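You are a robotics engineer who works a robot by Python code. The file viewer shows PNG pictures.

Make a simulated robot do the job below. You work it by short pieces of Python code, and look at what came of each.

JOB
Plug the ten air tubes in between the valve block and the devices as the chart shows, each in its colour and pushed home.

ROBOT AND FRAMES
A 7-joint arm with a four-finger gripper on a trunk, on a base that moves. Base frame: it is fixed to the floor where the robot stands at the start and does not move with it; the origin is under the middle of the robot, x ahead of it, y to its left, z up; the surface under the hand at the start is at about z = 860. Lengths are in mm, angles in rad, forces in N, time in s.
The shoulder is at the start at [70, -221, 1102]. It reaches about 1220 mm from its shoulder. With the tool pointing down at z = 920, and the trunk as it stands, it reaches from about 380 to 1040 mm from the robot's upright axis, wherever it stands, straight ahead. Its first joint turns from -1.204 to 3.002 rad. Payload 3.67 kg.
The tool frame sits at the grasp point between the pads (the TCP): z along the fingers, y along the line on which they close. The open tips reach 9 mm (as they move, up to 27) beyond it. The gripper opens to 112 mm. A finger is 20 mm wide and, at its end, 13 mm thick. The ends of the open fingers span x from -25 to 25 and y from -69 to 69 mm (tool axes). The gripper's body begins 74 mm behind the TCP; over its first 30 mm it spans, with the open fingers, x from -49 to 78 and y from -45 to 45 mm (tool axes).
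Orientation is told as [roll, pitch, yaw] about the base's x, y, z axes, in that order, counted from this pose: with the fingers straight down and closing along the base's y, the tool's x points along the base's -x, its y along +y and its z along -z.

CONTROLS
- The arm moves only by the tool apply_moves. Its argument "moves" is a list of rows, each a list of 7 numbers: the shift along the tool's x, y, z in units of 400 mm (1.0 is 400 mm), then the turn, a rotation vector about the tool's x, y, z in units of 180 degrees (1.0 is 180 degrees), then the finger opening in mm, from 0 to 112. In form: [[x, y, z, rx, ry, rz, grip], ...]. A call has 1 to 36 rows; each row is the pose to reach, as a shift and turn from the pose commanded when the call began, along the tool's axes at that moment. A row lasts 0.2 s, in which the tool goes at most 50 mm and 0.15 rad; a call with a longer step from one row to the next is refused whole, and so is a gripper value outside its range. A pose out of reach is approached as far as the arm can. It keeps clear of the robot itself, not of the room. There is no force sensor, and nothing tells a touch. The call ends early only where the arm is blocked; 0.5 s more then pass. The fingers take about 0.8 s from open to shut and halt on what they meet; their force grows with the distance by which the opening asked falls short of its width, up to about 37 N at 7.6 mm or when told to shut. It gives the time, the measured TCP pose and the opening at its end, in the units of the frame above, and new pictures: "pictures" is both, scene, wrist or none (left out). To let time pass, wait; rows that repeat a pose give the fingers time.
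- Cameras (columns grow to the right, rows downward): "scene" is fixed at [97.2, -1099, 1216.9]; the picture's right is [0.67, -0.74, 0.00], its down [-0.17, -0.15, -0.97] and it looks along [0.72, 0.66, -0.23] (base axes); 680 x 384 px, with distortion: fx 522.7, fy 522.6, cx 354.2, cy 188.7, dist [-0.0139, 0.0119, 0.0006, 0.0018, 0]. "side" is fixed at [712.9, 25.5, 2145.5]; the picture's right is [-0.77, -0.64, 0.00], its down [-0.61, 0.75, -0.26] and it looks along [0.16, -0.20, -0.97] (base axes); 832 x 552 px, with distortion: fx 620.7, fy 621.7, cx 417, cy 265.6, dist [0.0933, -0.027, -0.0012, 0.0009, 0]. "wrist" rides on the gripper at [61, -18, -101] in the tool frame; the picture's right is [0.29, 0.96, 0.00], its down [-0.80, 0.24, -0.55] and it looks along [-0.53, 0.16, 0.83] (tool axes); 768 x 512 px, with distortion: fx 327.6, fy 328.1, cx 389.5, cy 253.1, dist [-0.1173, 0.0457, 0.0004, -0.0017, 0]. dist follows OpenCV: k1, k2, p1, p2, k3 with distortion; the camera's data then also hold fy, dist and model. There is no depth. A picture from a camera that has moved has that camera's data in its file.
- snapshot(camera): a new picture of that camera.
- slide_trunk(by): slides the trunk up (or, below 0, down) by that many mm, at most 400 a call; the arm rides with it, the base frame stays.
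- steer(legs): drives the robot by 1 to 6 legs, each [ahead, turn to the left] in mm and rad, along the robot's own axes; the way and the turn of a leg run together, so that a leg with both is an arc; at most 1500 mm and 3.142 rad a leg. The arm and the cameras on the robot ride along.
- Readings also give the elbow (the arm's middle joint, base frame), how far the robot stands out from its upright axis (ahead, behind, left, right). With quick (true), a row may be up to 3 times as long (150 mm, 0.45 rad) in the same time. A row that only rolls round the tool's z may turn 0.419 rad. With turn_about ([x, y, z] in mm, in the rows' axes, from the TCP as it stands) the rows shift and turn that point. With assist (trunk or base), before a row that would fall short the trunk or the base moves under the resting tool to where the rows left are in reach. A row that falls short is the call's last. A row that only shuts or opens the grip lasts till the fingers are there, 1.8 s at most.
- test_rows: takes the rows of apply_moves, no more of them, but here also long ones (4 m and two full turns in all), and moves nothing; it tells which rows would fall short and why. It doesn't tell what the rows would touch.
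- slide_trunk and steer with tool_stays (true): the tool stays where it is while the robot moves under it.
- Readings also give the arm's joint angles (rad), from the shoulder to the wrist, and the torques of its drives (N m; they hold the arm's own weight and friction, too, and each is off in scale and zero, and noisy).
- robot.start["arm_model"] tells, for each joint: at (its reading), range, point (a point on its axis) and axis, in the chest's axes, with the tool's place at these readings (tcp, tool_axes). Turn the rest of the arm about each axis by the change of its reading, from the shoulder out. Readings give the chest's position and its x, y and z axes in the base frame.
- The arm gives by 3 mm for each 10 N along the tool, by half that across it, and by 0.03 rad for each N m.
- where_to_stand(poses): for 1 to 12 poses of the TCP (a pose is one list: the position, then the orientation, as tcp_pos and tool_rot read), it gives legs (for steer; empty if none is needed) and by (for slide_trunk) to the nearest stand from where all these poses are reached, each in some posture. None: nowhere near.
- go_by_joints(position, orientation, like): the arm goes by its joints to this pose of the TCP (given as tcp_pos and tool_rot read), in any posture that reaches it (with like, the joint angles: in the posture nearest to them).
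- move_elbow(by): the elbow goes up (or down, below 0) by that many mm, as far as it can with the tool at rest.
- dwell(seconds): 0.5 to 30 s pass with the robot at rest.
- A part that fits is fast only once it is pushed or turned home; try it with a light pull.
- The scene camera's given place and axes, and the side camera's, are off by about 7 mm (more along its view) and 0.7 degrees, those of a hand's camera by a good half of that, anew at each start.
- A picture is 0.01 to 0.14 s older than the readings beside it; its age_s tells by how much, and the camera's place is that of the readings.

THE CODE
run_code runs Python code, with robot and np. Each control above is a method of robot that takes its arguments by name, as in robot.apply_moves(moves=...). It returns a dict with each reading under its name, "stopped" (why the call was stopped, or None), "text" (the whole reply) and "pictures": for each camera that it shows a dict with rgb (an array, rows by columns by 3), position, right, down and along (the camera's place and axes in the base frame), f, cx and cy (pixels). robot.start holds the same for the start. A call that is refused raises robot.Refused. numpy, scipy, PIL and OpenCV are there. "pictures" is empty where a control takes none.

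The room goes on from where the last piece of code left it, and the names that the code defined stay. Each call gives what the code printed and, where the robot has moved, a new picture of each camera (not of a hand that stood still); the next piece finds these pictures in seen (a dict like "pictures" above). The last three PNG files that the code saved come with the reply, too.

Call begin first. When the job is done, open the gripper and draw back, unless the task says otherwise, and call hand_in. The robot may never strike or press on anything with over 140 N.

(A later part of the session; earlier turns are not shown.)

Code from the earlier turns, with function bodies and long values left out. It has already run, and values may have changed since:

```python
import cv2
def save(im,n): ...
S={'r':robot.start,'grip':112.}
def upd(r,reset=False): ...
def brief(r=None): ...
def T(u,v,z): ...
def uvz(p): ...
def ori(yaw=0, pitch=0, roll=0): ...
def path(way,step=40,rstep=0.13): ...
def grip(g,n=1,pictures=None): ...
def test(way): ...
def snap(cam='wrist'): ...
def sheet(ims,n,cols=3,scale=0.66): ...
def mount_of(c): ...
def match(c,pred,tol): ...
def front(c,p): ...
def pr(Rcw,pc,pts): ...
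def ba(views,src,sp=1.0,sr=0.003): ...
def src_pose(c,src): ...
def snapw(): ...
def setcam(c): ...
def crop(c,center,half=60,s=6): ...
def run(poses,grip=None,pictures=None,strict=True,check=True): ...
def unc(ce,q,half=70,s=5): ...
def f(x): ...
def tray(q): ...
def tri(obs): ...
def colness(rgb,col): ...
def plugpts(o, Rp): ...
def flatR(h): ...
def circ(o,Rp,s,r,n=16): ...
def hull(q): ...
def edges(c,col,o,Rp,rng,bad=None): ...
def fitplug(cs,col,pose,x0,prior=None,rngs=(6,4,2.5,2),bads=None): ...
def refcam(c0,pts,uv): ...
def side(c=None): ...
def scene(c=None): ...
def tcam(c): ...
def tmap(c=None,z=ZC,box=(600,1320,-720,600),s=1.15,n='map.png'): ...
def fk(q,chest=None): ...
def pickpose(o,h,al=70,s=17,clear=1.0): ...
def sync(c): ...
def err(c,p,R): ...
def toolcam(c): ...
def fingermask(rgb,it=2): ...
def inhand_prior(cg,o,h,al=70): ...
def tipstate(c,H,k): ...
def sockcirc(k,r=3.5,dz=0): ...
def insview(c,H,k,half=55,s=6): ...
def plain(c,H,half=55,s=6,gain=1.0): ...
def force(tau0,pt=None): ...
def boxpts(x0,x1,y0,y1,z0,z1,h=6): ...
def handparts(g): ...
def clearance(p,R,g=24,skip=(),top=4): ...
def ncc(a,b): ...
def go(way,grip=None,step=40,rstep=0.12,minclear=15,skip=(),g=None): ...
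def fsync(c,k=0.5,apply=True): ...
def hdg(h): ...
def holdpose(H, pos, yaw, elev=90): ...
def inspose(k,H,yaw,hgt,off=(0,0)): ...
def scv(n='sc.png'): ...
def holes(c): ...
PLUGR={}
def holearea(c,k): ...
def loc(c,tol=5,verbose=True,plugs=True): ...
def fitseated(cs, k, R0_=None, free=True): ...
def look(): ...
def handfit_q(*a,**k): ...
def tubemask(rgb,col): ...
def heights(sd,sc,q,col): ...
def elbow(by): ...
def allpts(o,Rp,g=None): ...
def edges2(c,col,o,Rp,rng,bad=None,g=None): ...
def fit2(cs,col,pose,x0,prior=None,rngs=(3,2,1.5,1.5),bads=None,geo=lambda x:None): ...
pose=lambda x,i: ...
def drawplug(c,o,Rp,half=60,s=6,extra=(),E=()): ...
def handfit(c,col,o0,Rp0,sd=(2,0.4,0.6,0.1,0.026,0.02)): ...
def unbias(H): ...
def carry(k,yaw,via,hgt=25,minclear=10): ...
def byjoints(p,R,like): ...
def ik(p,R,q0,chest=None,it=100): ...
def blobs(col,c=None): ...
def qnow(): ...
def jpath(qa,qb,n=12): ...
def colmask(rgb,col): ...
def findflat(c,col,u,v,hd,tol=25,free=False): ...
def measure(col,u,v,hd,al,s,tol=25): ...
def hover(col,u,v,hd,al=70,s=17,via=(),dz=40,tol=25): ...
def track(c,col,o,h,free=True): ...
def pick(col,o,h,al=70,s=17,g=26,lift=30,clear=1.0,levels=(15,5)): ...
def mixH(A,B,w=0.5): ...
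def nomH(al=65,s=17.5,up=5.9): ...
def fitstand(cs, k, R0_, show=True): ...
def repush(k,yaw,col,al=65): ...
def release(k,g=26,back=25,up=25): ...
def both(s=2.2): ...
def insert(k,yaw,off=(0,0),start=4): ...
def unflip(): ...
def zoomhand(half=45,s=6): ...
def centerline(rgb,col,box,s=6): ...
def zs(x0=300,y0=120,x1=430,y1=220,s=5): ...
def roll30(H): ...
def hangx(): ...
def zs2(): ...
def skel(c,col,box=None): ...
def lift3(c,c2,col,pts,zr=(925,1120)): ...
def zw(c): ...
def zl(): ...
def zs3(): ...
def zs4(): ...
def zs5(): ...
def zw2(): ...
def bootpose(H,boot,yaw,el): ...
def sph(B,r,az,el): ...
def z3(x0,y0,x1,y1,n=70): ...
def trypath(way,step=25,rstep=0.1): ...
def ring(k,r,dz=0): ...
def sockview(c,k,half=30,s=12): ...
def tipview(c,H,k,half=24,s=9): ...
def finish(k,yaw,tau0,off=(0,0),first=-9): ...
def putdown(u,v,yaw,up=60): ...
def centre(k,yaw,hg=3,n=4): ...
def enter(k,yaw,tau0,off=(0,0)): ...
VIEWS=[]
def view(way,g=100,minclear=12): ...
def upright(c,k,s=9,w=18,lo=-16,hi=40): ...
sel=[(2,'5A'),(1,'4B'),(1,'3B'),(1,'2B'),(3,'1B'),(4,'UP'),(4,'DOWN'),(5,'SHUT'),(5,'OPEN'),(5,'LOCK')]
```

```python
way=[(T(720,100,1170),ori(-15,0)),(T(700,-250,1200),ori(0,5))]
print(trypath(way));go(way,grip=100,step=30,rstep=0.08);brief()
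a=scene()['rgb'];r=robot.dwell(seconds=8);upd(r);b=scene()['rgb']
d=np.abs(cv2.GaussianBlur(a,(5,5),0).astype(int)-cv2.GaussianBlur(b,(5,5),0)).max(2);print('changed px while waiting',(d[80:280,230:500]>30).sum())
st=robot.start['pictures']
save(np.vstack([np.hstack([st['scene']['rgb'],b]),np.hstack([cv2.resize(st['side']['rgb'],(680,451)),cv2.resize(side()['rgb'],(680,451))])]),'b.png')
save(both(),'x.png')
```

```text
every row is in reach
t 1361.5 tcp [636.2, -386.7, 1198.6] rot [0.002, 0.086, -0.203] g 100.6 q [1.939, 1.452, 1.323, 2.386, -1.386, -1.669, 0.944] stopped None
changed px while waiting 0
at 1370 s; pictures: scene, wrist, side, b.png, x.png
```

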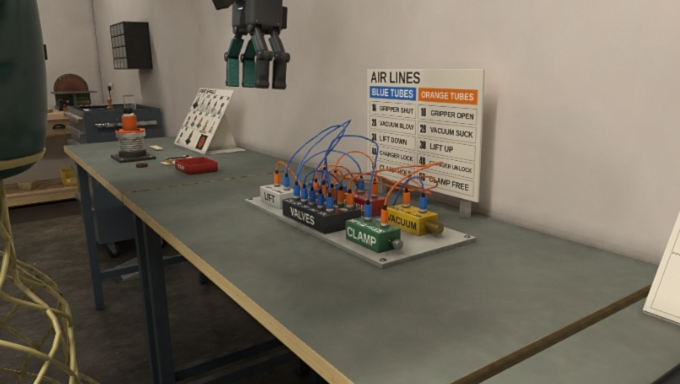

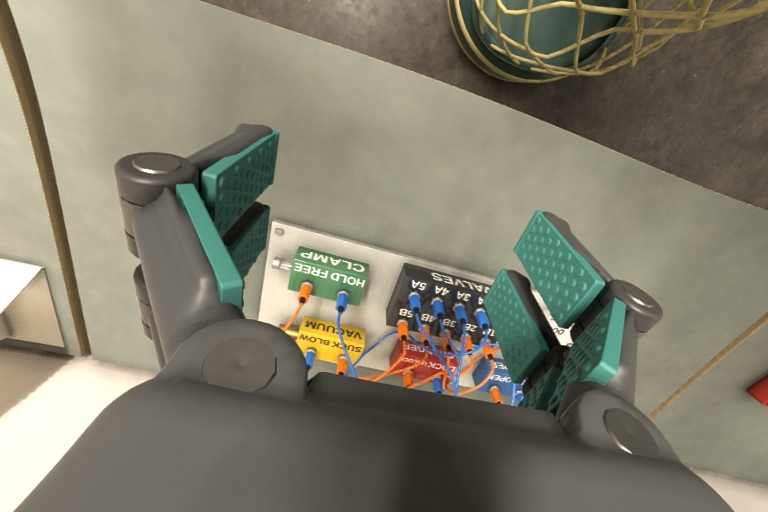

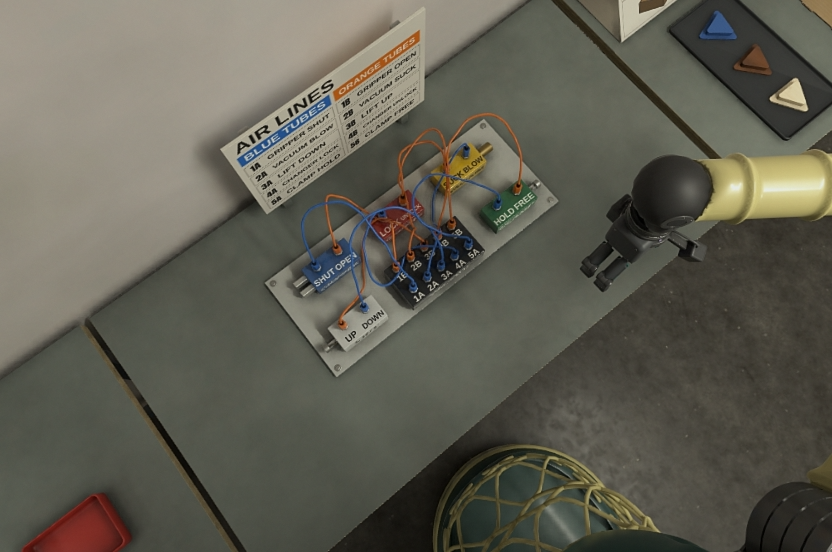

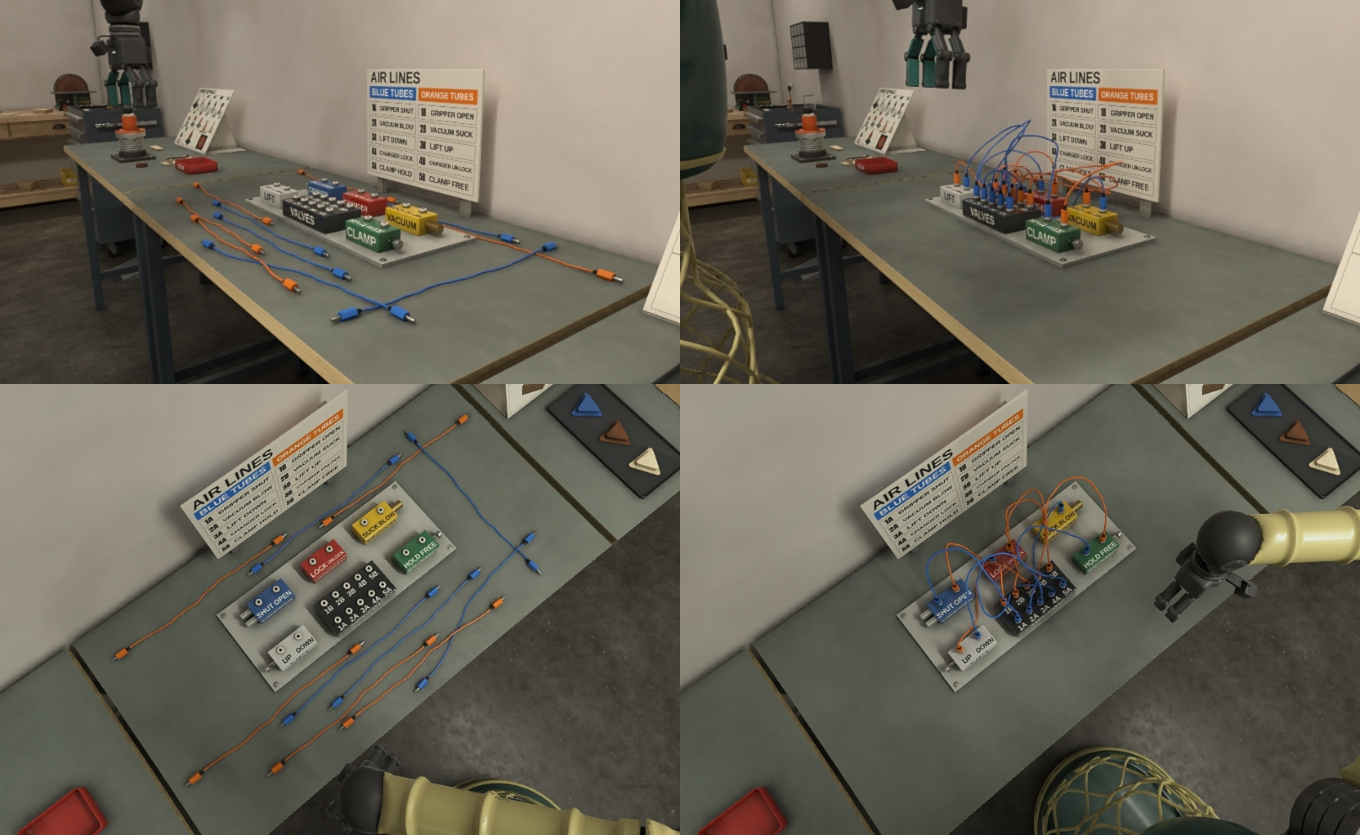

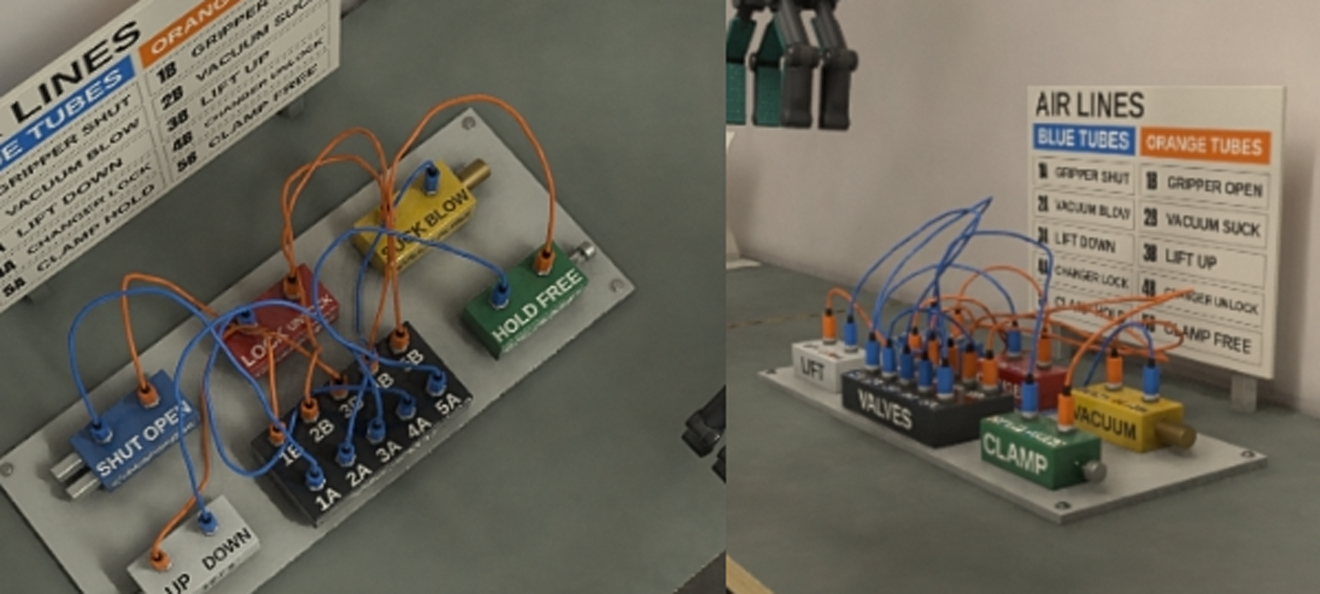

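Request:
hand_in()

```text
Handed in.
```

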